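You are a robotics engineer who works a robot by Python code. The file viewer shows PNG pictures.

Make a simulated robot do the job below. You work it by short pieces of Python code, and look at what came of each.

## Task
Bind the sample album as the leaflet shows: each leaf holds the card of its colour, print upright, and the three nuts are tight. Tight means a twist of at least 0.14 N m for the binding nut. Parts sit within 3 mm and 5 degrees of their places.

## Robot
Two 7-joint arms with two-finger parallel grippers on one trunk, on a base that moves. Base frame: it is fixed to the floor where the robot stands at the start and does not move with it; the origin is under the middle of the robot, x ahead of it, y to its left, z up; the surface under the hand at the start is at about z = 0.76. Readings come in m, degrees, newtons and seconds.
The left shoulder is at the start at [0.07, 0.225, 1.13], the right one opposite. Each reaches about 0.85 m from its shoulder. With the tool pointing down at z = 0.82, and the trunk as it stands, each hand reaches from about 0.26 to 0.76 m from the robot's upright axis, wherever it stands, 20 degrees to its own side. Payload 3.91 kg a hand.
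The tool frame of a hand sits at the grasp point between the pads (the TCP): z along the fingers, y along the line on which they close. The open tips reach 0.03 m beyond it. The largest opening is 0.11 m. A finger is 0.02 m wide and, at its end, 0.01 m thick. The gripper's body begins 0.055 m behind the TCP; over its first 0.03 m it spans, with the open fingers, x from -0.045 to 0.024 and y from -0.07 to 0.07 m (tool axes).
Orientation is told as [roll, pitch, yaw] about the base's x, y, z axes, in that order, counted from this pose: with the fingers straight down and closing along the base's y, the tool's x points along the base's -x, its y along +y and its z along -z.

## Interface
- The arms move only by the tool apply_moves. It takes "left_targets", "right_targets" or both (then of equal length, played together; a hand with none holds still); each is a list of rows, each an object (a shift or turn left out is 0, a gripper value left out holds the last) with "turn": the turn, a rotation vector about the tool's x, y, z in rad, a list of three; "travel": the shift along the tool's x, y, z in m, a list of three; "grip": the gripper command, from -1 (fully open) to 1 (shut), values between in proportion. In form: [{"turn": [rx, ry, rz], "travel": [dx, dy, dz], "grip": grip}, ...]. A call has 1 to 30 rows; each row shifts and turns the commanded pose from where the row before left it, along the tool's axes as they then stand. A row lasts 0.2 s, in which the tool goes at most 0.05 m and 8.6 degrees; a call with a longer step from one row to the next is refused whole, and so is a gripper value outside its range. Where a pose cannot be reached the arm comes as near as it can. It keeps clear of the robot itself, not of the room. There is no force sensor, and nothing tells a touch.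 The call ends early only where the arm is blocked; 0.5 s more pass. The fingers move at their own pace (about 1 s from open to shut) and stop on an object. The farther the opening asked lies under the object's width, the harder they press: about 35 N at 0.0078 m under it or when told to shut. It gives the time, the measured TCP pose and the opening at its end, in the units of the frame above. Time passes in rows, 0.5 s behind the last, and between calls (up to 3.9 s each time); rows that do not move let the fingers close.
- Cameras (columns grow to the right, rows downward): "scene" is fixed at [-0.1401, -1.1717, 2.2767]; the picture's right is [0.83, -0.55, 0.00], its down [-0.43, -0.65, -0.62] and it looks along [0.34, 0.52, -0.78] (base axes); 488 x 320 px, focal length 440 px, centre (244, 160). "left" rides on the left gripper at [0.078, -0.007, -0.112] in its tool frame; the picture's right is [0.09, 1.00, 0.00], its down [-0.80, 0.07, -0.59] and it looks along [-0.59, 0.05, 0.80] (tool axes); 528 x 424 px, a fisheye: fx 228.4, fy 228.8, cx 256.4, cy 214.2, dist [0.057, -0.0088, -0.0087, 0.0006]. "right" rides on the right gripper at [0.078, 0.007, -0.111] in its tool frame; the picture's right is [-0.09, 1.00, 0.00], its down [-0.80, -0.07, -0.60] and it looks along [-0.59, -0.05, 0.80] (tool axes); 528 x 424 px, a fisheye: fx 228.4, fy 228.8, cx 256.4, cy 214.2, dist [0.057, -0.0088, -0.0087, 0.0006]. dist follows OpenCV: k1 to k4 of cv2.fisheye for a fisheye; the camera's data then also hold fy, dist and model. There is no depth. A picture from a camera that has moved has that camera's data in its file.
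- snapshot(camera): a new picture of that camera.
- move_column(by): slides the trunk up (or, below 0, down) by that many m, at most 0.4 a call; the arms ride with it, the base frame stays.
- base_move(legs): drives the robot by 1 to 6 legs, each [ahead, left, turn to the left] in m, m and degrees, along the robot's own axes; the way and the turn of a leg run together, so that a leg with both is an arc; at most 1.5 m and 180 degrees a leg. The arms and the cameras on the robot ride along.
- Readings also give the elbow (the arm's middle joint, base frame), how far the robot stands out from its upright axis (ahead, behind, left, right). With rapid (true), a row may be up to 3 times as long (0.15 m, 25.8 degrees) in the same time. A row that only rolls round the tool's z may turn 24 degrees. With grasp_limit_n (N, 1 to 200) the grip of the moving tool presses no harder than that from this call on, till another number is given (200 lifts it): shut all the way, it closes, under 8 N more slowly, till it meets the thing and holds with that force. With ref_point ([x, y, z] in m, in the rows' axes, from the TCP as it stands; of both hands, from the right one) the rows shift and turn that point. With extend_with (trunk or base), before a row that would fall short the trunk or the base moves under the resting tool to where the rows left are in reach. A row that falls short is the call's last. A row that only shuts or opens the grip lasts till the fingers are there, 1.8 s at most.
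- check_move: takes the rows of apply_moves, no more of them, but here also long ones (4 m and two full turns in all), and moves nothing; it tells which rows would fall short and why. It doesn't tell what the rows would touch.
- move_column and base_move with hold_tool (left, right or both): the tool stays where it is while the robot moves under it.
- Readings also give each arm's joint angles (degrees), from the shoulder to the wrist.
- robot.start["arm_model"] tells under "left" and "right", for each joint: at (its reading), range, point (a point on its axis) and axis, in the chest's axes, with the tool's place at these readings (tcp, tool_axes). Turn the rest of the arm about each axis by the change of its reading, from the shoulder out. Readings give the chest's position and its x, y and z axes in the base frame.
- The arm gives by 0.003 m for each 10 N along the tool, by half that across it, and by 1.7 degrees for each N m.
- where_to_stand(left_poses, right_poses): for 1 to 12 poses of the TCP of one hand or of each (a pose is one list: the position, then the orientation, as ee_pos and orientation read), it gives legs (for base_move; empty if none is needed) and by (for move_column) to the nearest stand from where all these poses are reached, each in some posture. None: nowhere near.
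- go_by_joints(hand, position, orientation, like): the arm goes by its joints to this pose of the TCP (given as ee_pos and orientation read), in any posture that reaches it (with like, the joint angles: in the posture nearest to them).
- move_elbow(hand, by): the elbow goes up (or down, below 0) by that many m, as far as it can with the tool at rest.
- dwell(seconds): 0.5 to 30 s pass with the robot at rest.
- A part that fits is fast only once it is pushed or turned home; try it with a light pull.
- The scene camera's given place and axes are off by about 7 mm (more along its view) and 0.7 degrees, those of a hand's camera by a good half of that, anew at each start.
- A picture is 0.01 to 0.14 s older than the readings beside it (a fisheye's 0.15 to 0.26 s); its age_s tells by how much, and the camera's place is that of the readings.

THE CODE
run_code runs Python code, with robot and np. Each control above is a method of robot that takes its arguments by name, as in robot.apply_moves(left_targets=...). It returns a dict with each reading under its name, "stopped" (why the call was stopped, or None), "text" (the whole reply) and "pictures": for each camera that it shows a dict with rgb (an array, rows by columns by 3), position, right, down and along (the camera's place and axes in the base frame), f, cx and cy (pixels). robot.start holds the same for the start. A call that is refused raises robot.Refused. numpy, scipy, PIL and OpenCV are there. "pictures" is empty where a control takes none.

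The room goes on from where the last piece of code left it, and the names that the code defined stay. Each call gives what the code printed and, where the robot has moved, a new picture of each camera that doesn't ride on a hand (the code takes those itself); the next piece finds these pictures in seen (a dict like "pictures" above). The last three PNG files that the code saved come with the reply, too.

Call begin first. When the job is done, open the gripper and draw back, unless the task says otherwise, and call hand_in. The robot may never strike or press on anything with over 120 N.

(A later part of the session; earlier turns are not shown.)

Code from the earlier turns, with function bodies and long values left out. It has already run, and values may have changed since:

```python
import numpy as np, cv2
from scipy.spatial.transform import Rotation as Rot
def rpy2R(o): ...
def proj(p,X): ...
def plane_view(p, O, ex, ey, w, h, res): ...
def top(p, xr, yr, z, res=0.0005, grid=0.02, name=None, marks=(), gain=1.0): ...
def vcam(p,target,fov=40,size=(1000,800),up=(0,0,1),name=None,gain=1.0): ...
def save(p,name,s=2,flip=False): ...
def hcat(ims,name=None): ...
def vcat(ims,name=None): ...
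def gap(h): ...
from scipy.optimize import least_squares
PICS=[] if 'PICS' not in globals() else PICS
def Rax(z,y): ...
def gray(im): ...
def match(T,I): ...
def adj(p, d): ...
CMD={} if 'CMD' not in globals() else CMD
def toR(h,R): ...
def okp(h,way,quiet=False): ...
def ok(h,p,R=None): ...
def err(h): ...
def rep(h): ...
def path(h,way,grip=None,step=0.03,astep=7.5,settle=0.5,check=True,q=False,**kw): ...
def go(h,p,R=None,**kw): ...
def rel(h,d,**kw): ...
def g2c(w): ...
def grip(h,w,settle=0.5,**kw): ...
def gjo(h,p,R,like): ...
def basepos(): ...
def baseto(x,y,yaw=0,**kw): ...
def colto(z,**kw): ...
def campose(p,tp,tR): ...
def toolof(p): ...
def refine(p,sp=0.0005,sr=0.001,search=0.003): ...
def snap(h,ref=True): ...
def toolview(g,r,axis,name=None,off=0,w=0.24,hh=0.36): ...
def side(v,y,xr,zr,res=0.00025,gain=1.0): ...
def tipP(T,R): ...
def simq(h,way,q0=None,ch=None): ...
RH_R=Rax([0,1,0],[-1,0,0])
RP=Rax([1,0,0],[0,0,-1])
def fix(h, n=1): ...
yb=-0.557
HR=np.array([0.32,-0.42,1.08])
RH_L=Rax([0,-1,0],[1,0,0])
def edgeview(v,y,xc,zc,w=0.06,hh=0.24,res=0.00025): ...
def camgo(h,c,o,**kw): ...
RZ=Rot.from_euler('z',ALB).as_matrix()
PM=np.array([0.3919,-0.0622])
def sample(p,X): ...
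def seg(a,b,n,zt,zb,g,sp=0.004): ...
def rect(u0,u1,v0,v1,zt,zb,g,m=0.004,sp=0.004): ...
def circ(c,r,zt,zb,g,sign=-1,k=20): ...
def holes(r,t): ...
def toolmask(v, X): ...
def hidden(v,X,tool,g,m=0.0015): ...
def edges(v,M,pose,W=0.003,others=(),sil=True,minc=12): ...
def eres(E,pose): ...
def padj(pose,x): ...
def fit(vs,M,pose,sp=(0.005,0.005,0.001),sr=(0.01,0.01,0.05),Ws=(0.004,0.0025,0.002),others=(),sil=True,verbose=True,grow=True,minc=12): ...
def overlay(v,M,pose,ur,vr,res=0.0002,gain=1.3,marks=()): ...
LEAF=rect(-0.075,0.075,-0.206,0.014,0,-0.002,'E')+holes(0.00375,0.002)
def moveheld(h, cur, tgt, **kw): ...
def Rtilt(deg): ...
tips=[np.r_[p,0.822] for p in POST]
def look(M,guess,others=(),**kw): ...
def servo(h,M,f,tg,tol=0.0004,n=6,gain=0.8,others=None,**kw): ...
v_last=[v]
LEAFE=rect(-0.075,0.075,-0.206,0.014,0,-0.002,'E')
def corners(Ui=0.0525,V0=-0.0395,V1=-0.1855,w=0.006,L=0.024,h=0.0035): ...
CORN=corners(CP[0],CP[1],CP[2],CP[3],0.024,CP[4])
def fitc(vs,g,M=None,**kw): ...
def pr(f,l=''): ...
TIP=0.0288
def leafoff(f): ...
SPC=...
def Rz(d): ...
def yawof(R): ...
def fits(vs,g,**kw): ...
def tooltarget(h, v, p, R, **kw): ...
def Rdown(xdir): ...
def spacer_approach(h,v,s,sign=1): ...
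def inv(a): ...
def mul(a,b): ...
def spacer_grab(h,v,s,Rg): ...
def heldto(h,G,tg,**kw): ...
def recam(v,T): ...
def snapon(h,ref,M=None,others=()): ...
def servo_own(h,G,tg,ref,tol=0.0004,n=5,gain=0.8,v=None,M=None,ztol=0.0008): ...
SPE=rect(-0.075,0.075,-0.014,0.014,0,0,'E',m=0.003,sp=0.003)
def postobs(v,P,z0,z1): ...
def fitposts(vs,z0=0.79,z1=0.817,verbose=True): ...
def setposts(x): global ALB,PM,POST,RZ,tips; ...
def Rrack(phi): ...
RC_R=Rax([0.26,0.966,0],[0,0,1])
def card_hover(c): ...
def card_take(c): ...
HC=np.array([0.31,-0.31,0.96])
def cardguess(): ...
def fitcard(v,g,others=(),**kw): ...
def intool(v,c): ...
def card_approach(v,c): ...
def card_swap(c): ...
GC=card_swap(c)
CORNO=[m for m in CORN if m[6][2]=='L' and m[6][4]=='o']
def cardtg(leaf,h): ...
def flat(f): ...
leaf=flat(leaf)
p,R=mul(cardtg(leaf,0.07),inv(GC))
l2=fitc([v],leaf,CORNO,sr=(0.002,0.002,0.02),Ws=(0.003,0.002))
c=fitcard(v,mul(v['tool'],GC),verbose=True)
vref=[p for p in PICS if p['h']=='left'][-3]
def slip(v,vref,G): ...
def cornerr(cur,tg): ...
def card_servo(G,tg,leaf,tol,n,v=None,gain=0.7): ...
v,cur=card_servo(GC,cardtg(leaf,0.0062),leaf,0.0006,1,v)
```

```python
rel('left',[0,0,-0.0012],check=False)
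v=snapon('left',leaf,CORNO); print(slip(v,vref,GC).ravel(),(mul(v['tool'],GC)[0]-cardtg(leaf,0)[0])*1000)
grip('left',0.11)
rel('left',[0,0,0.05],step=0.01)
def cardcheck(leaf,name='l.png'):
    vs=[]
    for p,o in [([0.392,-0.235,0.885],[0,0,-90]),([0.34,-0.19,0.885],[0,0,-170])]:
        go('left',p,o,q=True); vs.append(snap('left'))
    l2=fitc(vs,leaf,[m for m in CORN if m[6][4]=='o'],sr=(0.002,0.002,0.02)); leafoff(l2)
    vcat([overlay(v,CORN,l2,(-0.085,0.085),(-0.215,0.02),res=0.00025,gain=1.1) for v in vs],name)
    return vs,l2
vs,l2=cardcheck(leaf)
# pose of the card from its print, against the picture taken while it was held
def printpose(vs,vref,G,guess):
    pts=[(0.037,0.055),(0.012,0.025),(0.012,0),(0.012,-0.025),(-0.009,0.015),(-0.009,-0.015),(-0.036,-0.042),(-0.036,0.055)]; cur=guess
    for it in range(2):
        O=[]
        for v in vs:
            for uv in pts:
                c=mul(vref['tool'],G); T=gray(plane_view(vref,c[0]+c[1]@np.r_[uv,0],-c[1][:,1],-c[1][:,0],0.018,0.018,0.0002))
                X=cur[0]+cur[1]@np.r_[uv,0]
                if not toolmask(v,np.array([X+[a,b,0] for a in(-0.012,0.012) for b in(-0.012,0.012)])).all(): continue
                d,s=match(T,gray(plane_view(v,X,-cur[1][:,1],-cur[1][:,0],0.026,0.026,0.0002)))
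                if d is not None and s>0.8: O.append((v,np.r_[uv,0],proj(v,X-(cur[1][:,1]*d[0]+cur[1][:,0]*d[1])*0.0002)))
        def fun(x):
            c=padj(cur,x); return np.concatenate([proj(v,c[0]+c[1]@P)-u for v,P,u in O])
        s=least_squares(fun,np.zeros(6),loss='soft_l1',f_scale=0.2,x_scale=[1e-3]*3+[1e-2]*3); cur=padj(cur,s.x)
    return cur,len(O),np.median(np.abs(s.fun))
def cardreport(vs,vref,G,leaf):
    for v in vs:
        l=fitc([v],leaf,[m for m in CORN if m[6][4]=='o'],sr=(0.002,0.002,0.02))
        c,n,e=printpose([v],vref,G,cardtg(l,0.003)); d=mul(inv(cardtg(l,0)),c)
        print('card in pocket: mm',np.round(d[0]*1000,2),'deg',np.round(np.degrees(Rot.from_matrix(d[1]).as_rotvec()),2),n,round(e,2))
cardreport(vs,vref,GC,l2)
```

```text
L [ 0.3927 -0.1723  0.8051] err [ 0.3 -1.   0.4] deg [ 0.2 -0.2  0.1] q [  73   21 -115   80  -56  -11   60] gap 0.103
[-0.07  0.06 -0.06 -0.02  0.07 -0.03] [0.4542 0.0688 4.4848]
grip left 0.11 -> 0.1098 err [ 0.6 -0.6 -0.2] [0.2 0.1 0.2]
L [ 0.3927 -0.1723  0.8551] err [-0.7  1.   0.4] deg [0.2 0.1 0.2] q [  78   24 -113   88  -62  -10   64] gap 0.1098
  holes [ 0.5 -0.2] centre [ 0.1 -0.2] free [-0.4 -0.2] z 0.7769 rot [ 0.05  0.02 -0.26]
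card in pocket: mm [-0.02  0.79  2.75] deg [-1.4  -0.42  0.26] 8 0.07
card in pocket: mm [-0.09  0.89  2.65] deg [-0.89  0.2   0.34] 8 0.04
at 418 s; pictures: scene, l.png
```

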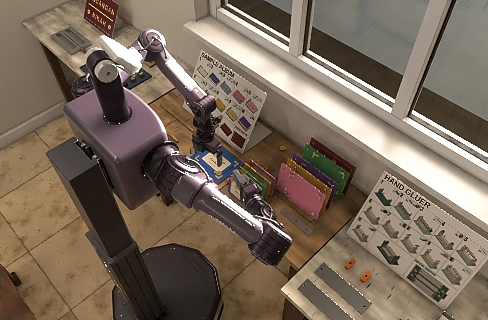

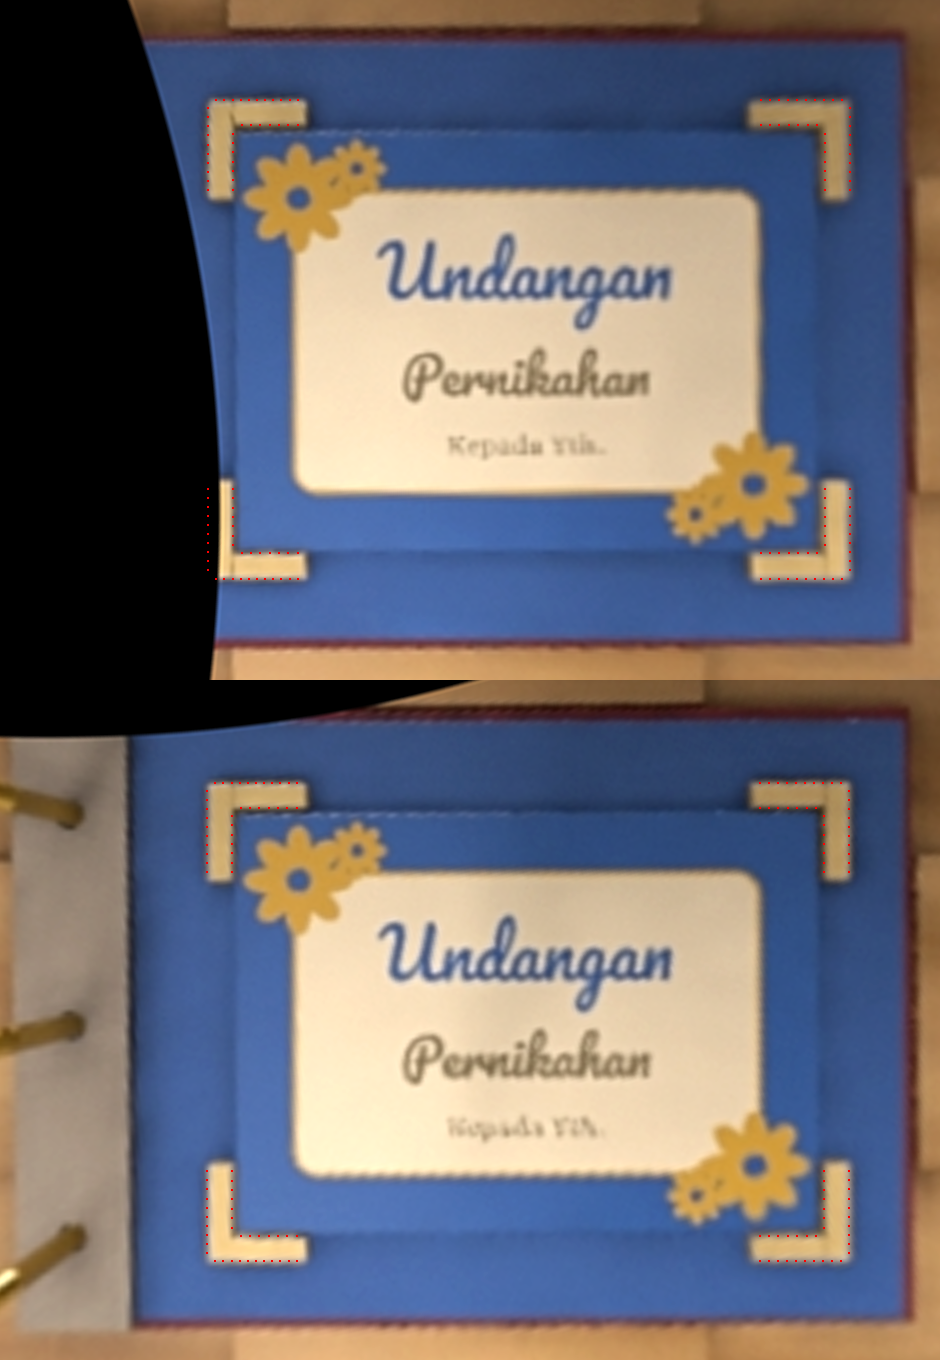

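```python
vfull=[p for p in PICS if p['h']=='left' and abs(p['tool'][0][2]-1.0355)<0.004][0] if False else None
for p in PICS[105:]:
    if p['h']=='left' and abs(p['tool'][0][2]-1.0355)<0.004: vfull=p; break
cf=fitcard(vfull,(np.array([0.3681,-0.2627,0.9638]),Rz(-104.85)),[((HC,RC_R),0.002)],verbose=True)
cardreport(vs,vfull,mul(inv(vfull['tool']),cf),l2)
leaf=flat(l2); STACK={'blue':leaf}
path('left',[([0.34,-0.15,0.98],rpy2R([0,0,-120])),([0.32,-0.10,1.05],Rax([0,-0.7,-0.7],[1,0,0])),([0.28,-0.09,1.07],RH_L)],grip=g2c(0.03))
path('right',[([0.33,-0.45,1.03],Rax([0.2,0.7,-0.7],[-0.7,0.5,0.5])),([0.37,-0.49,1.06],Rrack(0))],grip=g2c(0.022))
baseto(-0.02,-0.33); colto(1.29)
LX={'pink':0.5095,'yellow':0.5453,'purple':0.5812,'green':0.6535}
def leaf_hover(c,phi):
    R=Rrack(phi); T=np.array([LX[c],yb,0.917])
    path('right',[(tipP(T+[-0.03,0,0.05],R),R),(tipP(T-R[:,2]*0.013,R),R)],grip=g2c(0.022))
    v=snap('right'); print(v['tool'][0]+v['tool'][1][:,2]*TIP,v['gap'])
    save(v,'l.png',1.6,True); top(v,(LX[c]-0.05,LX[c]+0.05),(-0.68,-0.50),0.917,0.0002,0.01,'r.png',gain=1.3); return v
v=leaf_hover('pink',9.7)
```

```text
fit [ 0.3684 -0.2627  0.9648] rot [   0.03    0.21 -104.88] EF:0.02(34,0.13) EL:0.02(33,0.12) EN:0.02(46,0.11) ER:-0.00(33,0.17)
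card in pocket: mm [-0.44  0.71  2.57] deg [-0.7  -0.92  0.09] 8 0.04
card in pocket: mm [-0.52  0.78  2.59] deg [-0.07 -0.26  0.06] 8 0.05
L [ 0.28 -0.09  1.07] err [-2.   0.3 -1. ] deg [ 0.3 -0.1 -0.1] q [  72   87 -117  116    2   62   47] gap 0.0299
R [ 0.37 -0.49  1.06] err [-0.8 -0.4  0.5] deg [ 0.1 -0.1  0.2] q [ 111   52 -114  117  -78    8   62] gap 0.0222
base [-0.0145 -0.3326  0.1   ] chest [-0.0121 -0.3315  1.3205]
chest [-0.0114 -0.331   1.2895]
R [ 0.5167 -0.5569  0.9594] err [ 1.8 -2.7 -0.8] deg [-0.1 -0.1 -0.4] q [ 100   29 -122   74  -73   22   43] gap 0.0222
[ 0.5128 -0.5594  0.9308] 0.0222
at 436 s; pictures: scene, l.png, r.png
```

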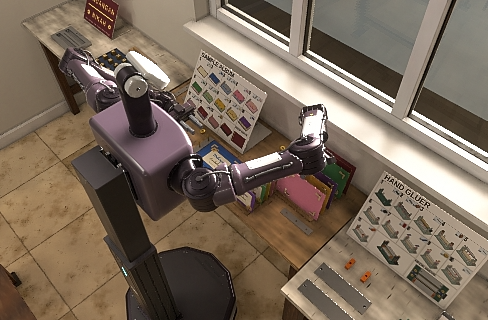

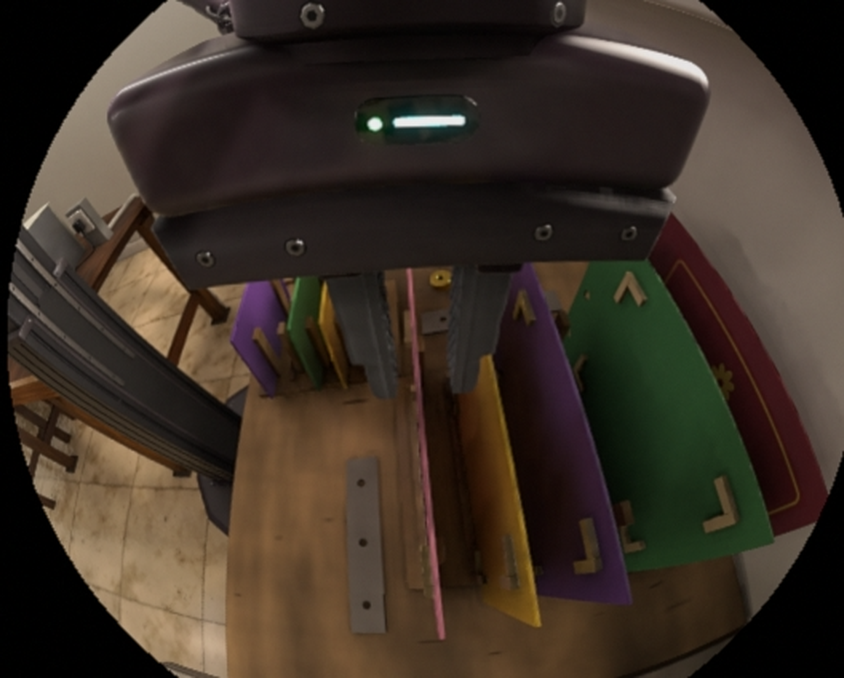

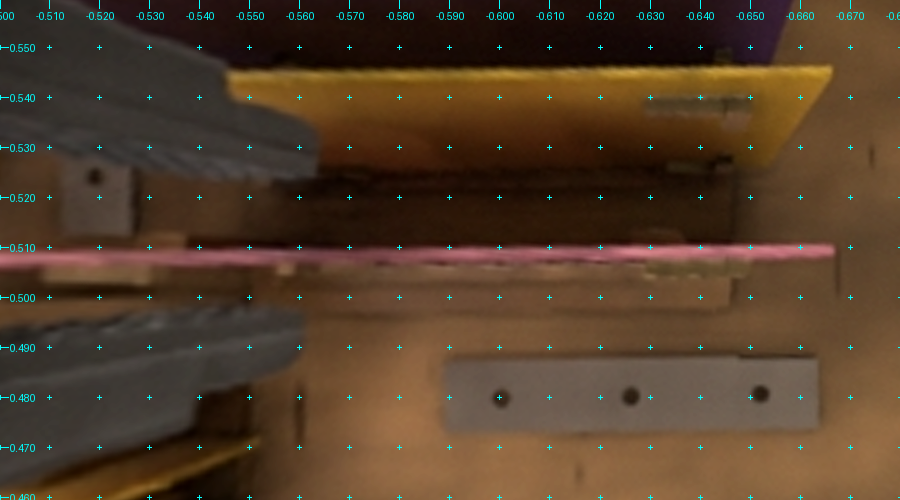

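```python
def leaf_take(v,xtop,phi=8.5,lift=((0.02,7),(0.18,3))):
    bot=np.array([xtop-0.0255,yb,0.768]); R=Rrack(phi); T=bot-R[:,2]*0.131
    tooltarget('right',v,tipP(T,R),R,step=0.008)
    grip('right',0.0); assert gap('right')>0.0004
    way=[]
    for dz,ph in lift:
        R2=Rrack(ph); way.append((tipP(bot+[0.001,0,dz]-R2[:,2]*0.131,R2),R2))
    p0=tipP(T,R); off=CMD['right'][0]-p0
    path('right',[(p+off,R2) for p,R2 in way[:1]],step=0.006,q=True); path('right',[(p+off,R2) for p,R2 in way[1:]],step=0.02)
def leaf_present():
    path('right',[([0.44,-0.54,1.12],Rrack(0)),([0.40,-0.48,1.11],Rax([0,0.7,-0.7],[-1,0,0])),(HR,RH_R)])
    go('left',[0.32,-0.20,1.037],RH_L,grip=g2c(0.03))
    a=snap('left',False); b=snap('right',False); print(a['tool'][0],b['tool'][0],np.degrees(Rot.from_matrix(b['tool'][1]@RH_R.T).as_rotvec()))
    ye=b['tool'][0][1]+0.16
    hcat([edgeview(a,ye,0.32,1.03,hh=0.16,res=0.0002),edgeview(b,ye-0.15,0.32,1.03,hh=0.16,res=0.0002)],'l.png'); return a,b
leaf_take(v,0.5085)
a,b=leaf_present()
```

```text
R [ 0.5059 -0.5543  0.9274] err [ 0.7 -1.2 -0.8] deg [-0.   0.5 -0.1] q [  97   30 -122   76  -70   19   45] gap 0.0222
grip right 0.0 -> 0.0013 err [ 0.9 -2.3 -0.8] [ 0.3  0.  -0.1]
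R [ 0.4915 -0.5545  1.1089] err [ 0.8 -1.9 -0.9] deg [-0.   0.2 -0.3] q [ 126   36 -127   94  -76   29   52] gap 0.0013
R [ 0.32 -0.42  1.08] err [ 3.5 -2.5  0.3] deg [-0.2  0.3  0.3] q [  86   79 -128  125   10   46   56] gap 0.0013
L [ 0.32  -0.2    1.037] err [ 0.3  0.2 -0.4] deg [ 0.2 -0.1  0. ] q [  77   80 -124  118    9   53   50] gap 0.0299
[ 0.32   -0.2002  1.0363] [ 0.3228 -0.4226  1.0812] [-0.1217  0.3175  0.1807]
at 449 s; pictures: scene, l.png
```

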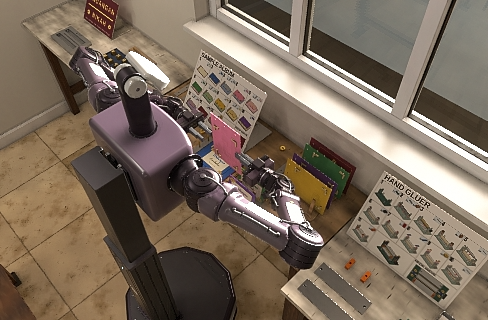

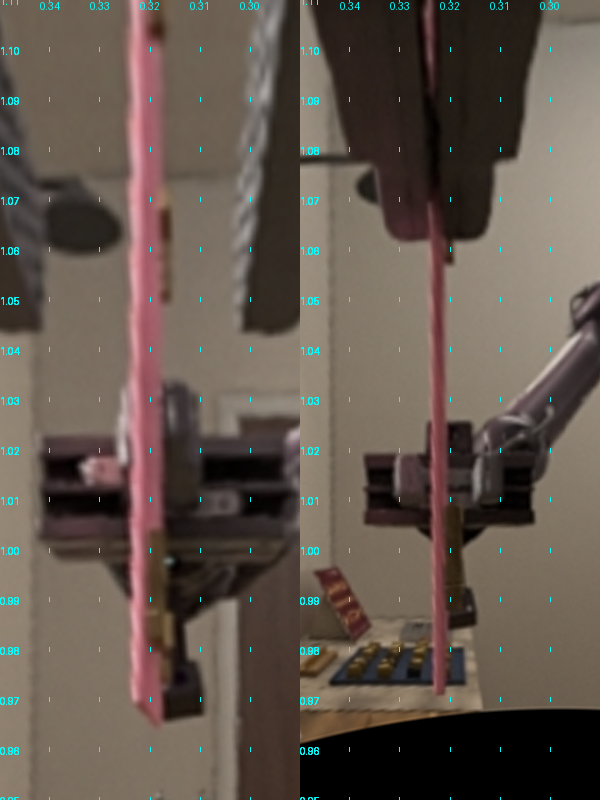

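```python
def leaf_swap(a,b,xe,ze,depth=0.020,dz=0.0645,yl=0.16):
    ye=b['tool'][0][1]+yl
    yaw=-np.degrees(np.arctan2(xe-b['tool'][0][0],0.15)); print('yaw',yaw)
    R=Rz(yaw)@RH_L
    tooltarget('left',a,[xe,ye-depth+0.03,ze+dz],R,step=0.015)
    grip('left',0.0); assert gap('left')>0.0004
    grip('right',0.025); rel('right',[0,-0.07,0])
    path('right',[([0.38,-0.53,1.06],Rax([0,0.6,-0.8],[-1,0,0])),([0.42,-0.56,1.04],rpy2R([0,0,150]))],grip=-1)
def postsurvey(z0):
    vs=[]
    for c,o in [([0.39,-0.215,0.99],[0,0,90]),([0.47,-0.16,0.99],[0,0,140]),([0.31,-0.165,0.99],[0,0,50])]:
        camgo('right',c,o,q=True); vs.append(snap('right')); print(vs[-1]['nref'],end=' ')
    old=PM.copy(); setposts(fitposts(vs,z0)); print('moved',(PM-old)*1000); return vs
leaf_swap(a,b,0.3228,0.970)
baseto(-0.07,-0.21); colto(1.245,hold_tool='both')
path('left',[([0.24,-0.13,0.99],Rax([1,-1,0],[0.5,0.5,-0.7])),([0.14,-0.2,0.90],RZ@RP)],check=True) if False else None
rep('left'); rep('right')
```

```text
yaw -0.007897080049383125
L [ 0.3228 -0.2524  1.0352] err [ 0.1  0.5 -1.1] deg [ 0.2 -0.2  0.2] q [  73   72 -122  120   13   45   52] gap 0.0299
grip left 0.0 -> 0.001 err [ 0.3  0.4 -0.8] [-0.1  0.2  0.2]
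grip right 0.025 -> 0.0251 err [ 2.4 -2.   0.9] [-0.1  0.3  0.1]
R [ 0.32 -0.49  1.08] err [ 2.2 -2.8  0.4] deg [ 0.2  0.1 -0.2] q [  88   90 -126  122    1   58   52] gap 0.0251
R [ 0.42 -0.56  1.04] err [ 3.1 -1.   0.2] deg [-0.2  0.3  0. ] q [ 116   51 -119  114  -76   12    0] gap 0.1098
base [-0.072  -0.2103 -0.1   ] chest [-0.0667 -0.2091  1.2863]
chest [-0.067  -0.2077  1.2458]
L [ 0.2666 -0.1293  1.0338] err [0. 0. 0.] deg [0. 0. 0.] q [  79   78 -120  126    9   44   55] gap 0.001
R [ 0.3668 -0.4404  1.0389] err [0. 0. 0.] deg [0. 0. 0.] q [ 121   51 -116  114  -81   16    0] gap 0.1098
at 465 s; pictures: scene
```

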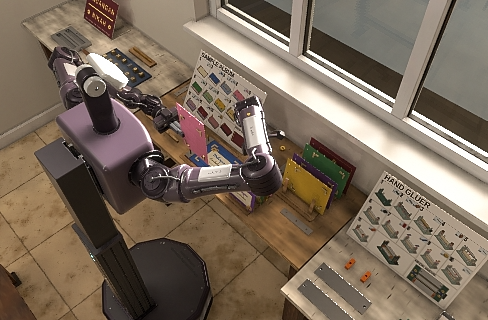

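```python
LEAFC=LEAF+CORN
def leaf_hoverposts(M=None,h0=np.array([0.0815,0.1415,0.001])):
    RP0=RZ@RP
    path('left',[([0.27,-0.17,0.98],Rax([1,-1,0],[0.5,0.5,-0.7])),([0.28,-0.203,0.91],RP0),([0.307,-0.203,0.85],RP0)])
    a=snap('left')
    go('right',[0.36,-0.25,0.98],[0,0,150],grip=-1,q=True)
    camgo('right',[0.40,-0.165,1.02],[0,0,150]); v=snap('right')
    g=(CMD['left'][0]+RZ@(h0+[0.002,0,0]),RZ)
    f=fit([v],LEAF if M is None else M,g,others=[(CMD['left'],0.001)],sp=(0.005,0.005,0.002),Ws=(0.006,0.003,0.002))
    overlay(v,LEAF if M is None else M,f,(-0.085,0.085),(-0.22,0.025),res=0.00025,gain=1).save('l.png')
    vcam(a,[0.36,-0.19,0.78],55,(1200,500),name='r.png'); return v,f
v,f=leaf_hoverposts()
```

```text
L [ 0.307 -0.203  0.85 ] err [ 1.2 -0.7  1.3] deg [ 0.1 -0.1  0. ] q [-13   9 -65  90  68  13  99] gap 0.001
R [ 0.3354 -0.12    0.9085] err [1.5 2.8 2.5] deg [ 0.2  0.1 -0.2] q [ 100   -7 -114   86  -65   12   34] gap 0.1098
fit [ 0.3921 -0.0611  0.8537] rot [-0.32  0.1   0.86] EF:-0.23(26,0.11) EL:-0.23(28,0.13) EN:-0.16(47,0.16) ER:-0.15(19,0.07) H0:-0.19(20,0.25) H1:-0.19(20,0.33) H2:-0.22(20,0.23)
at 476 s; pictures: scene, l.png, r.png
```

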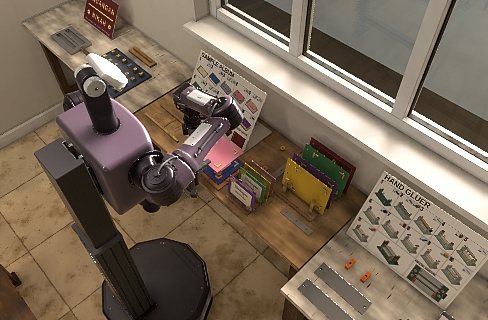

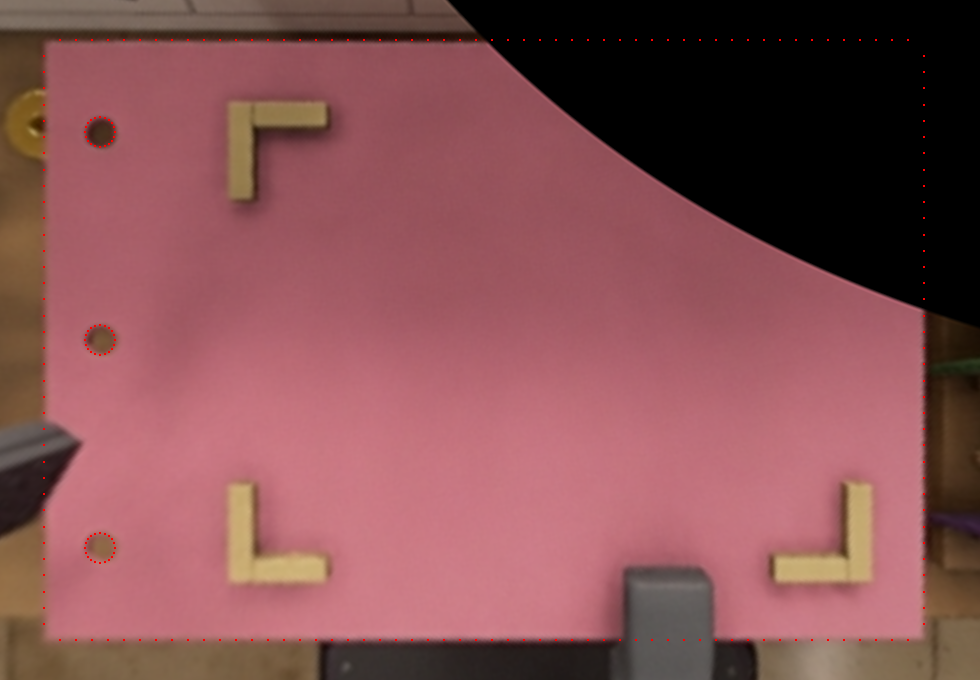

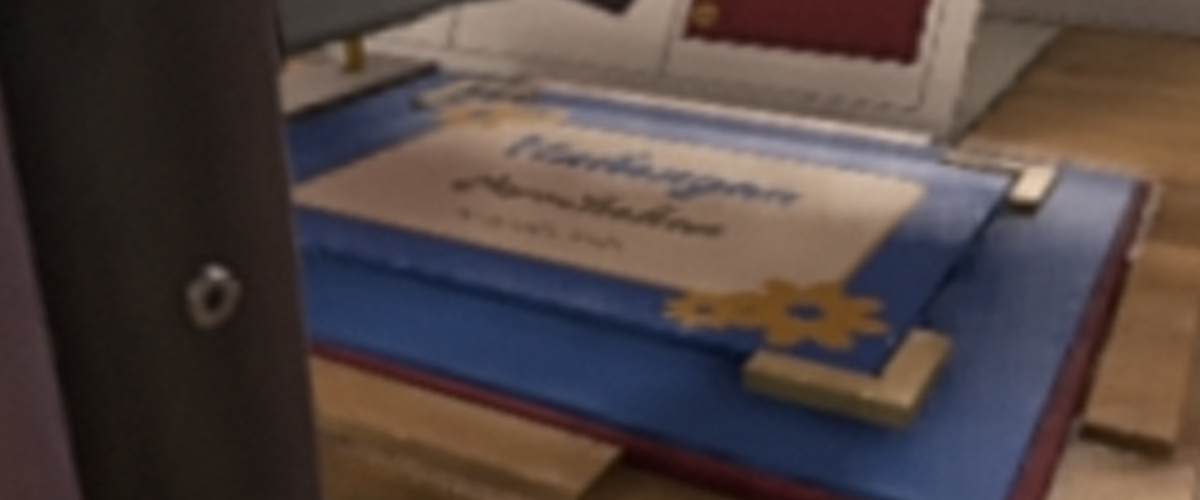

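```python
src=open('/workdir/fit.py').read()
src=src.replace("hole=np.array([e[5][0]=='H' for e in E])","hole=np.array([e[5][0]=='H' for e in E]); cor=np.array([e[5][0]=='C' for e in E])").replace("(np.where(hole,x[6],x[7])*0.0002 if grow else 0)","(np.where(cor,0,np.where(hole,x[6],x[7]))*0.0002 if grow else 0)")
src=src.replace("gs=sorted(set(e[5] for e in E)); G=np.array([e[5] for e in E])","G=np.array([e[5] if e[5][0]!='C' else 'C' for e in E]); gs=sorted(set(G))")
open('/workdir/fit.py','w').write(src); exec(src)
def leaf_thread(f,seat,M1=None,M2=None,tilt=5.0):
    M1=LEAF+CORN if M1 is None else M1; M2=LEAFE+CORN if M2 is None else M2
    tg=(np.r_[PM,0.830],Rtilt(tilt)); moveheld('left',f,tg,step=0.01,astep=2)
    camgo('right',[0.40,-0.15,1.02],[0,0,140],q=True)
    v,f=look(M1,tg,[(CMD['left'],0.001)]); v_last[0]=v
    for z,tol,n in [(0.8262,0.0005,5),(0.8225,0.0007,2),(0.8185,0.0008,1),(0.813,0.0008,1)]:
        if z<seat+0.003: break
        tg=(np.r_[PM,z],Rtilt(tilt)); v,f=servo('left',M1 if z>0.82 else M2,f,tg,tol=tol,n=n,gain=0.7)
        if np.abs(f[0]-tg[0]).max()>0.0016: print('HELD UP?'); break
    overlay(v,M1,f,(-0.085,0.085),(-0.22,0.025),res=0.00025,gain=1,marks=tips).save('l.png'); return v,f
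v,f=leaf_thread(f,0.7826)
```

```text
L [ 0.3055 -0.2033  0.8376] err [-0.6  2.6  1.1] deg [ 0.1  0.  -0.4] q [-14   8 -64  88  66  15 105] gap 0.001
fit [ 0.3908 -0.0618  0.8308] rot [-4.7   0.01  0.23] C:-0.18(104,0.15) EF:-0.27(27,0.09) EL:-0.14(36,0.10) EN:-0.17(47,0.21) ER:-0.05(10,0.06) H0:-0.20(20,0.27) H1:-0.15(20,0.22) H2:-0.12(20,0.24)
 n 25 off [ 0.56 -1.26 -0.21] [-0.13 -0.06  0.1 ] err [ 2.2 -0.5  2.6]
 n 25 off [-0.72 -0.06 -1.12] [-0.15  0.01  0.09] err [0.7 0.2 0.8]
 n 25 off [-0.5  -0.32  0.14] [-0.14 -0.02  0.1 ] err [0.4 0.5 0.5]
 n 25 off [ 0.46 -0.27 -0.7 ] [-0.18 -0.07  0.11] err [ 0.8  0.3 -0.1]
 n 25 off [-0.1   0.18  1.46] [0.41 0.14 0.1 ] err [ 2.  -0.8  1.5]
 n 25 off [ 0.6  -0.42 -0.75] [ 0.08  0.06 -0.22] err [2.5 0.1 1.3]
at 486 s; pictures: scene, l.png
```

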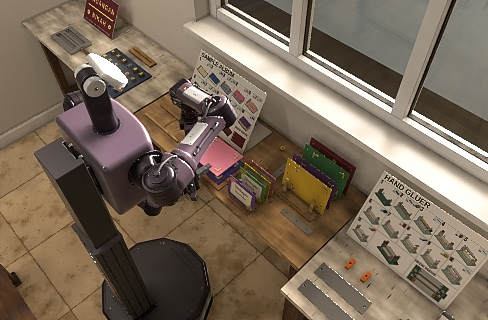

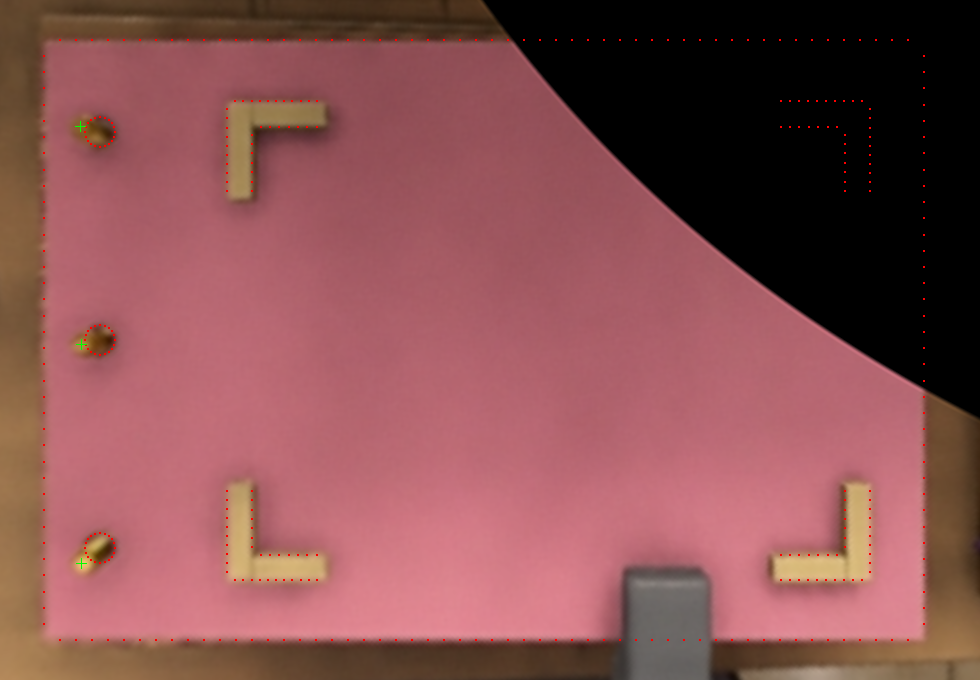

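```python
def leaf_lower(f,seat,M2=None,tilt=5.0):
    M2=LEAFE+CORN if M2 is None else M2
    zs=list(np.arange(f[0][2]-0.009,seat+0.006,-0.009))+[seat+0.0032]
    for z in zs:
        tg=(np.r_[PM,z],Rtilt(tilt)); v,f=servo('left',M2,f,tg,tol=0.0008,n=1,gain=0.7)
        if np.abs(f[0]-tg[0]).max()>0.002: raise RuntimeError('held up')
    a=snap('left'); print('tcp',a['tool'][0]); return a,f
def leaf_release(seat,d=(-0.026,-0.058),M=None):
    grip('left',0.008)
    a=snap('left')
    rel('left',[d[0],d[1],0],step=0.005); rel('left',[-0.04,0.0,0.0],step=0.02)
    b=snap('left')
    hcat([vcam(a,[0.32,-0.21,seat+0.005],55,(700,400),gain=1.2)['rgb'],vcam(b,[0.33,-0.22,seat],55,(700,400),gain=1.2)['rgb']],'r.png')
    vs=[]
    for c,o in [([0.40,-0.15,1.0],[0,0,140]),([0.39,-0.23,1.0],[0,0,95])]:
        camgo('right',c,o,q=True); vs.append(snap('right'))
    f=fitc(vs,(np.r_[PM,seat],RZ),M,sr=(0.02,0.02,0.02),Ws=(0.003,0.002,0.002)); leafoff(f)
    overlay(vs[1],LEAF+CORN if M is None else M,f,(-0.09,0.09),(-0.225,0.03),res=0.00025,gain=1.1,marks=tips).save('l.png'); return vs,f
a,f=leaf_lower(f,0.7826)
vs,f=leaf_release(0.7826)
```

```text
n 25 off [ 0.66 -0.21  0.35] [ 0.04  0.12 -0.23] err [ 2.  -1.5  2.6]
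 n 25 off [-0.53 -0.21 -0.36] [-0.32 -0.21  0.16] err [ 2.4 -1.5  2.2]
 n 25 off [-0.64 -0.4   0.62] [ 0.29 -0.18  0.13] err [ 0.5 -1.2  2. ]
tcp [ 0.3072 -0.2039  0.7957]
grip left 0.008 -> 0.008 err [1.6 1.  0.7] [0.1 0.  0.1]
L [ 0.2799 -0.2599  0.7937] err [1.9 0.6 1.6] deg [0.1 0.  0.1] q [-14  -6 -62  67  69  24 111] gap 0.008
L [ 0.2399 -0.2599  0.7937] err [2.6 0.  0.4] deg [0.1 0.  0.1] q [-20  -6 -62  68  70  30 110] gap 0.008
  holes [-0.2 -0.6] centre [ 0.  -0.6] free [ 0.3 -0.6] z 0.7824 rot [-0.15 -0.03  0.16]
at 502 s; pictures: scene, r.png, l.png
```

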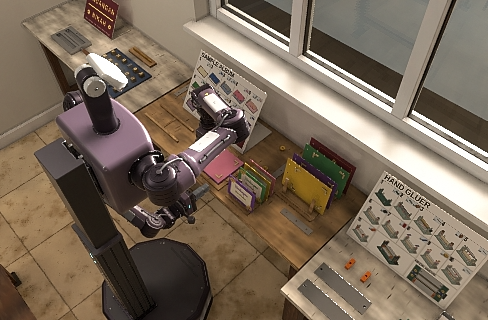

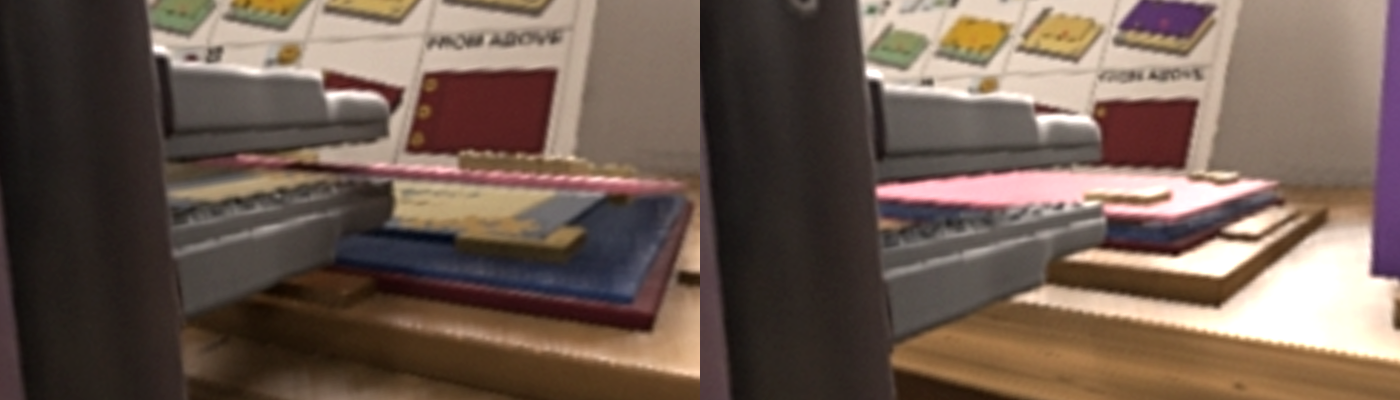

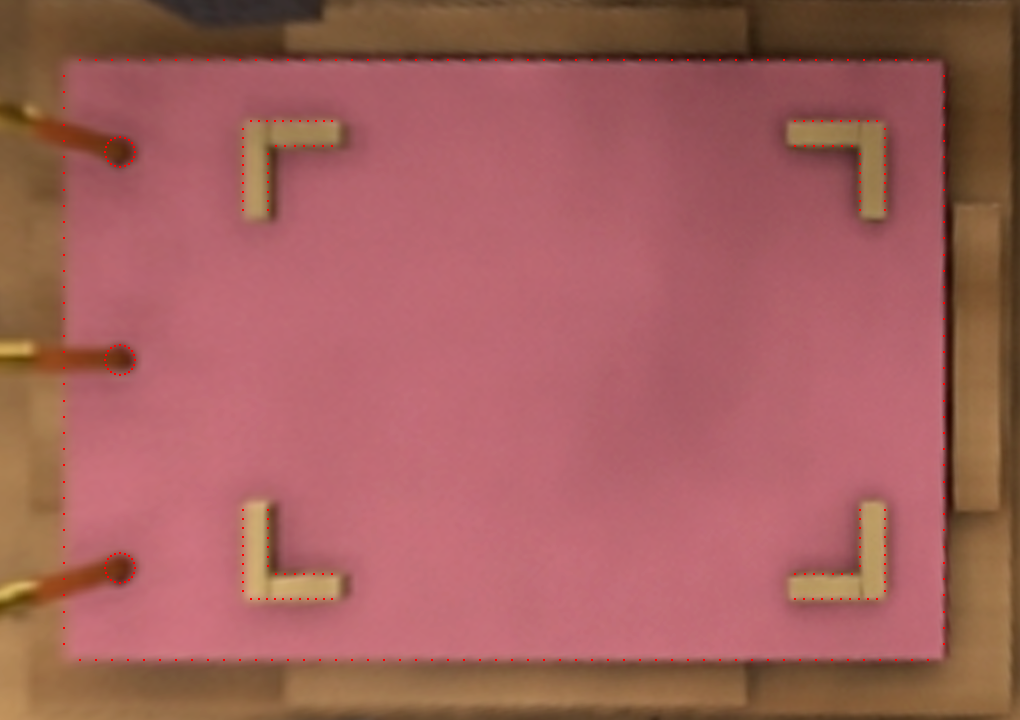

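```python
def left_park():
    path('left',[([0.22,-0.16,0.88],RZ@RP),([0.24,-0.03,0.98],Rax([1,-1,0],[0.5,0.5,-0.7])),([0.24,0.03,1.03],RH_L)])
def survey(leaf,M=None):
    vs=postsurvey(leaf[0][2]+0.007 if leaf[0][2]<0.80 else 0.81); l=fitc(vs,leaf,M,sr=(0.003,0.003,0.02)); leafoff(l); return flat(l)
leaf=survey(f)
path('right',[([0.38,-0.25,0.97],[0,0,90]),([0.40,-0.58,0.97],[0,0,90])])
left_park()
go('right',[0.42,-0.61,0.86],[0,0,90],grip=g2c(0.044))
v1=snap('right'); s=fits([v1],(np.array([0.427,-0.613,0.765]),Rz(-89)))
v,s,Rg=spacer_approach('right',v1,s)
```

```text
10 33 6 posts [ 0.391  -0.0615] yaw 0.64 res [ 0.2   0.35 -0.    0.09  0.14 -0.41  0.07 -0.09 -0.3 ]
moved [-0.0923  0.3561]
  holes [-0.3 -0.9] centre [-0.  -0.9] free [ 0.3 -0.9] z 0.7824 rot [-0.08  0.01  0.17]
R [ 0.4  -0.58  0.97] err [-0.  -0.7  1. ] deg [ 0.3 -0.1 -0.1] q [ 119   61 -131   98  -73   12   34] gap 0.1098
L [0.24 0.03 1.03] err [ 1.8  0.2 -1. ] deg [-0.   0.1 -0.2] q [-14 104 -41 116  31  70  64] gap 0.008
R [ 0.42 -0.61  0.86] err [1.4 1.6 1. ] deg [-0.  -0.2 -0.1] q [  95   58 -123   83  -62    6   26] gap 0.0434
fit [ 0.4275 -0.6124  0.7658] rot [ -0.01  -0.02 -89.12] EF:0.03(8,0.05) EL:0.04(48,0.15) EN:0.01(8,0.08) ER:-0.01(48,0.20) H0:0.34(20,0.18) H1:0.23(20,0.05) H2:0.34(20,0.06)
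R [ 0.4267 -0.6141  0.8133] err [-0.6  2.4  0.3] deg [ 0.  -0.1 -0.3] q [  88   54 -122   76  -57    6   23] gap 0.0434
fit [ 0.4267 -0.6119  0.7652] rot [ -0.03  -0.04 -89.21] EF:-0.09(8,0.11) EL:0.00(48,0.12) ER:0.01(48,0.16) H0:0.24(20,0.08) H1:0.28(20,0.06) H2:0.27(20,0.09)
spacer in tool [ 0.58 -1.59 48.58] moved [-0.8  0.6 -0.6]
R [ 0.4283 -0.6147  0.7976] err [-1.   1.6  1.2] deg [-0.   0.  -0.4] q [  86   53 -122   74  -55    7   23] gap 0.0434
fit [ 0.4274 -0.6127  0.7654] rot [ -0.07  -0.09 -89.26] EF:-0.02(8,0.11) EL:0.01(43,0.07) ER:-0.04(43,0.18) H0:0.20(20,0.08) H1:0.23(20,0.05) H2:0.25(20,0.09)
spacer in tool [-0.53 -0.12 33.8 ] moved [ 0.7 -0.8  0.2]
at 524 s; pictures: scene, l.png
```

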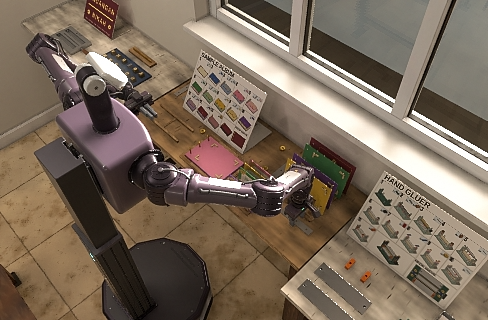

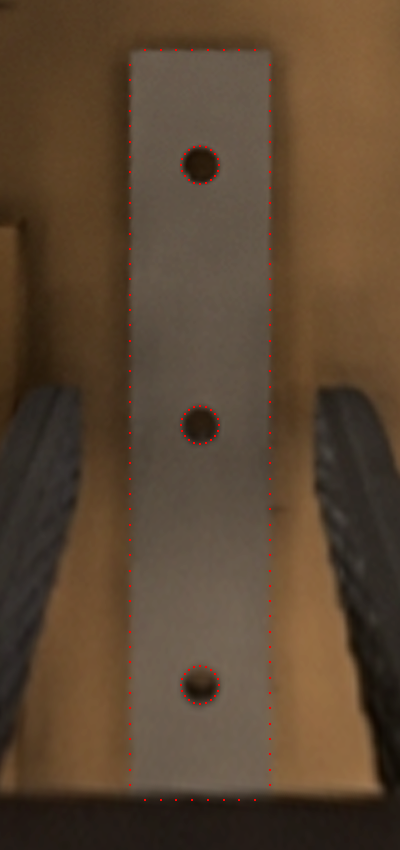

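```python
G=spacer_grab('right',v,s,Rg)
def spacer_thread(h,G,leaf,Rs):
    heldto(h,G,(np.r_[PM,0.836],Rs),step=0.015)
    v=snapon(h,leaf); s=fits([v],mul(v['tool'],G),sp=(0.002,0.002,0.001),sr=(0.01,0.01,0.02)); G=mul(inv(v['tool']),s); print(np.round(G[0]*1000,2))
    for z,tol,n in [(0.8285,0.0005,4),(0.8245,0.0007,2),(0.820,0.0008,1),(0.814,0.0008,1)]:
        if z<leaf[0][2]+0.005: break
        tg=(np.r_[PM,z],Rs); v,cur=servo_own(h,G,tg,leaf,tol,n,v=v,gain=0.7,ztol=0.001)
        s=fit([v],SPE,cur,sp=(0.002,0.002,0.002),sr=(0.02,0.02,0.02),verbose=False,Ws=(0.002,0.0015),minc=8); d=mul(inv(cur),s); print(z,'slip',np.round(d[0]*1000,2),np.round(np.degrees(Rot.from_matrix(d[1]).as_rotvec()),2))
        if np.abs(d[0]).max()>0.0015 or abs(cur[0][2]-z)>0.002: print('HELD UP?'); break
    overlay(v,SPC,cur,(-0.085,0.085),(-0.04,0.04),marks=tips).save('l.png'); rep(h); return v,G
rel('right',[-0.02,0,0.14])
baseto(-0.05,-0.08)
p,R=mul((np.r_[PM,0.90],RZ),inv(G))
path('right',[([0.38,-0.2,0.96],rpy2R([0,0,140])),(p,R)])
v,G=spacer_thread('right',G,leaf,RZ)
```

```text
R [ 0.4283 -0.6142  0.7891] err [-0.   2.4  1.5] deg [-0.1  0.1 -0.6] q [  84   52 -122   72  -54    7   23] gap 0.0434
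grip right 0.0235 -> 0.027 err [0.2 0.8 1. ] [ 0.2 -0.  -0.3]
R [ 0.4283 -0.6142  0.8191] err [1.2 1.5 1. ] deg [ 0.2 -0.  -0.3] q [  88   54 -121   76  -58    6   22] gap 0.027
fit [ 0.4285 -0.6133  0.7957] rot [  0.01  -0.32 -89.29] EF:0.05(8,0.04) EL:0.05(25,0.07) ER:0.03(25,0.10) H0:0.12(20,0.04) H1:0.14(20,0.18) H2:0.09(5,0.08)
in tool [-0.19 -0.49 25.11] [0.19 0.27 0.24]
R [ 0.4083 -0.6142  0.9591] err [0.9 2.9 1. ] deg [ 0.2 -0.  -0.3] q [ 110   65 -120   92  -77    8   24] gap 0.027
base [-0.0515 -0.0742  0.3   ] chest [-0.047  -0.0767  1.2441]
R [ 0.3914 -0.0619  0.9251] err [-1.8 -0.7 -1.4] deg [ 0.  -0.3 -0. ] q [ 103    7 -116   94  -65   11   -4] gap 0.027
R [ 0.3914 -0.0619  0.8611] err [-1.   0.2 -2.1] deg [-0.1 -0.1 -0. ] q [  96    4 -120   88  -61    7   -6] gap 0.027
fit [ 0.3902 -0.0618  0.8346] rot [-0.16  0.1   0.72] EF:0.02(8,0.20) EL:-0.00(25,0.09) ER:0.01(25,0.08) H0:0.15(20,0.11) H1:0.03(20,0.18) H2:0.16(3,0.06)
[-0.18 -0.39 24.88]
  off [-0.75  0.05 -0.02] [-0.14  0.09  0.12] dleaf [-0.6 -0.2 -0.3] err [ 0.6 -0.1 -1.9]
  off [-0.54 -0.05  0.14] [-0.14  0.08  0.12] dleaf [-0.6 -0.2 -0.3] err [ 0.2 -0.  -1.8]
  off [ 0.51  0.18 -0.09] [ 0.17 -0.13  0.11] dleaf [-0.1  0.1 -0.1] err [-0.5  0.5 -0.7]
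  off [-0.45  0.29  0.06] [ 0.17 -0.15  0.1 ] dleaf [-0.6 -0.1 -0.5] err [ 0.3  0.9 -1.6]
0.8285 slip [ 1.61  0.03 -0.07] [-0.   -0.04 -0.02]
HELD UP?
R [ 0.3924 -0.0619  0.855 ] err [ 0.3  0.9 -1.6] deg [ 0.1 -0.3  0.2] q [  95    4 -121   88  -60    6   -7] gap 0.027
at 545 s; pictures: scene, r.png, l.png
```

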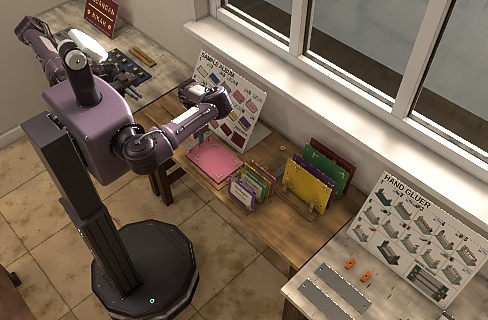

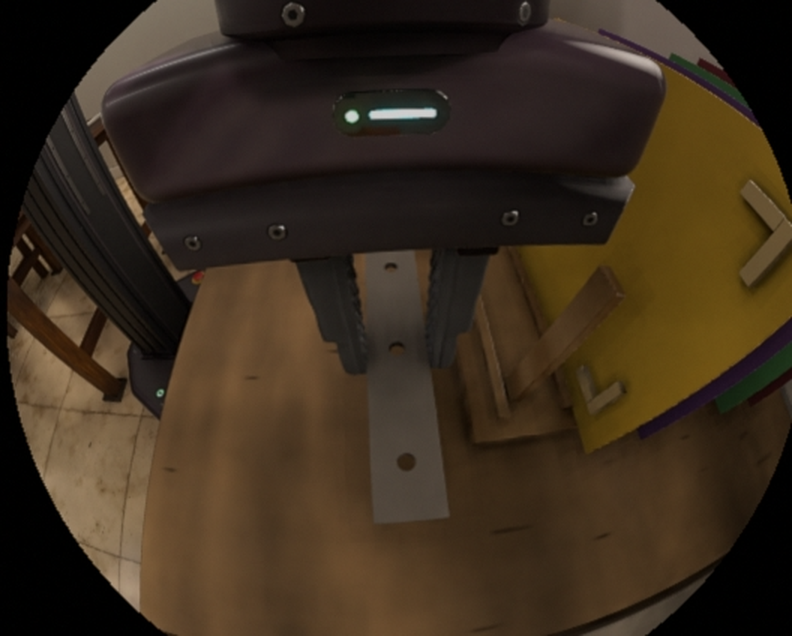

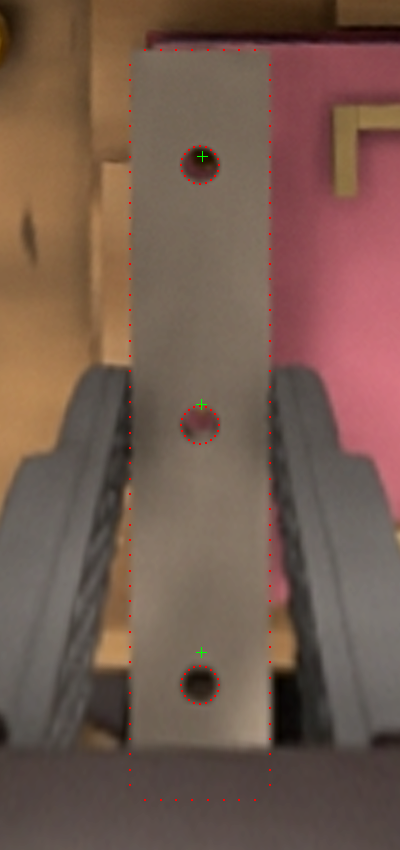

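```python
def spacer_down(h,G,leaf,Rs,v,steps):
    for z,tol,n in steps:
        tg=(np.r_[PM,z],Rs); v,cur=servo_own(h,G,tg,leaf,tol,n,v=v,gain=0.7,ztol=0.001)
        s=fit([v],[m for m in SPE if m[6] in('EL','ER')],cur,sp=(0.0001,0.002,0.002),sr=(0.002,0.02,0.02),verbose=False,Ws=(0.0015,),minc=8,grow=False); d=mul(inv(cur),s); print(z,'slip',np.round(d[0]*1000,2),np.round(np.degrees(Rot.from_matrix(d[1]).as_rotvec()),2))
        if np.abs(d[0]).max()>0.002 or abs(cur[0][2]-z)>0.002: print('HELD UP?'); break
    overlay(v,SPC,cur,(-0.085,0.085),(-0.04,0.04),marks=tips).save('l.png'); rep(h); return v
v=spacer_down('right',G,leaf,RZ,v,[(0.8245,0.0007,2),(0.820,0.0008,1),(0.814,0.0008,1)])
```

```text
off [0.89 0.3  0.14] [-0.11  0.13 -0.28] dleaf [-0.2 -0.1 -0.1] err [ 0.3  1.  -1.5]
  off [-0.43  0.09 -0.09] [-0.11  0.13 -0.29] dleaf [-0.4  0.1 -0.1] err [-1.   1.6 -0.6]
0.8245 slip [0.   0.   0.09] [0.   0.07 0.02]
  off [-0.3  -0.54  0.16] [ 0.11 -0.03  0.2 ] dleaf [-0.1 -0.2 -0.2] err [-1.7  0.4  0. ]
0.82 slip [0.   0.   0.16] [ 0.   0.2 -0. ]
  off [-0.55 -0.73 -0.27] [ 0.12 -0.03  0.28] dleaf [ 0.  -0.1  0.3] err [-1.6 -0.3 -1.3]
0.814 slip [-0.    0.02  0.03] [ 0.   -0.06 -0.  ]
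R [ 0.3926 -0.062   0.8402] err [-1.6 -0.3 -1.3] deg [-0.1 -0.1  0.4] q [  93    3 -122   86  -59    5   -8] gap 0.027
at 550 s; pictures: scene, l.png
```

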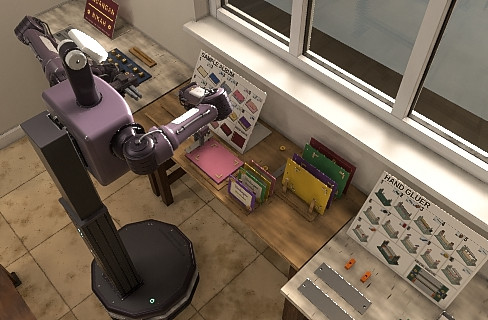

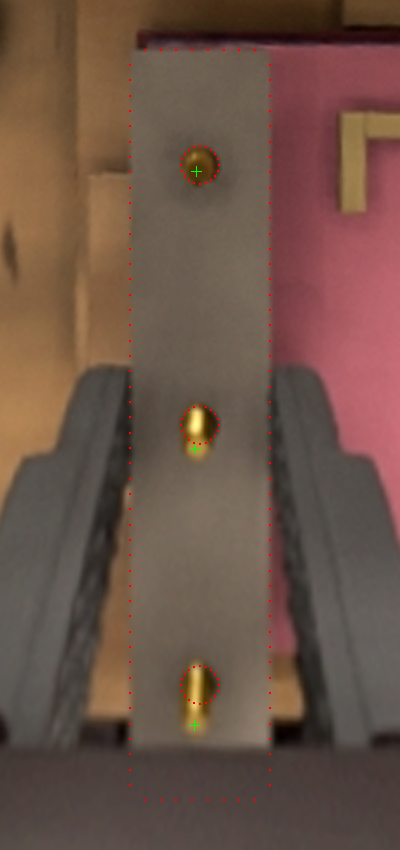

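```python
def spacer_finish(h,G,leaf,Rs,v):
    zf=leaf[0][2]+0.0052; z0=mul(v['tool'],G)[0][2]
    zs=list(np.arange(z0-0.009,zf+0.003,-0.009))+[zf]
    v=spacer_down(h,G,leaf,Rs,v,[(z,0.0008,1) for z in zs])
    assert abs(mul(v['tool'],G)[0][2]-zf)<0.002
    grip(h,0.038); rel(h,[0,0,0.07],step=0.015); grip(h,0.11)
def spacer_check(vs,leaf):
    s=fit(vs,SPE,(np.r_[PM,leaf[0][2]+0.004],RZ),sp=(0.002,0.002,0.003),sr=(0.02,0.02,0.02),Ws=(0.0015,0.0012)); print('spacer above leaf %.1f'%((s[0][2]-leaf[0][2])*1000),np.round((s[0][:2]-PM)*1000,1))
    overlay(vs[0],SPE,s,(-0.09,0.09),(-0.225,0.03),res=0.00025,marks=tips,gain=1.1).save('l.png')
spacer_finish('right',G,leaf,RZ,v)
n0=len(PICS); leaf=survey(leaf); spacer_check(PICS[n0:],leaf)
```

```text
off [0.08 0.17 0.39] [ 0.01  0.04 -0.15] dleaf [ 0.  -0.3 -0. ] err [-1.4  0.8 -1.6]
0.804729847976337 slip [ 0.   -0.03  0.06] [0.   0.02 0.05]
  off [ 0.48  0.28 -0.4 ] [ 0.1   0.03 -0.11] dleaf [-0.4  0.3  0.4] err [-0.4 -0.7 -1.1]
0.795729847976337 slip [-0.   -0.03 -0.32] [ 0.    0.69 -0.02]
  off [ 0.05 -0.17 -0.03] [ 0.09  0.06 -0.11] dleaf [-0.6  0.1  0.1] err [-0.4  0.2 -2.1]
0.7875805966537915 slip [ 0.   -0.01 -0.31] [-0.   -0.17  0.09]
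R [ 0.3926 -0.0617  0.8141] err [-0.4  0.2 -2.1] deg [ 0.2  0.1 -0.2] q [  90    2 -123   82  -57    4   -9] gap 0.027
grip right 0.038 -> 0.0382 err [-0.3  0.4 -2. ] [-0.1  0.1  0.3]
R [ 0.3926 -0.0617  0.8841] err [ 0.8 -0.6 -1.4] deg [-0.1  0.1  0.3] q [  98    5 -119   90  -62    8   -6] gap 0.0382
grip right 0.11 -> 0.1097 err [ 0.7 -0.4 -1.5] [-0.2  0.2  0.3]
10 31 6 posts [ 0.3912 -0.0617] yaw 0.61 res [ 0.27 -0.23 -0.03  0.12  0.07 -0.03  0.08 -0.12 -0.08]
moved [ 0.2372 -0.2486]
  holes [-0.1 -0.5] centre [ 0.  -0.5] free [ 0.2 -0.5] z 0.7827 rot [0.04 0.01 0.09]
fit [ 0.3917 -0.0604  0.7852] rot [-1.27 -0.54  0.65] EF:0.32(23,0.12) EL:0.16(129,0.19) EN:0.47(20,0.16) ER:0.16(144,0.16)
spacer above leaf 2.5 [0.5 1.3]
at 568 s; pictures: scene, l.png
```

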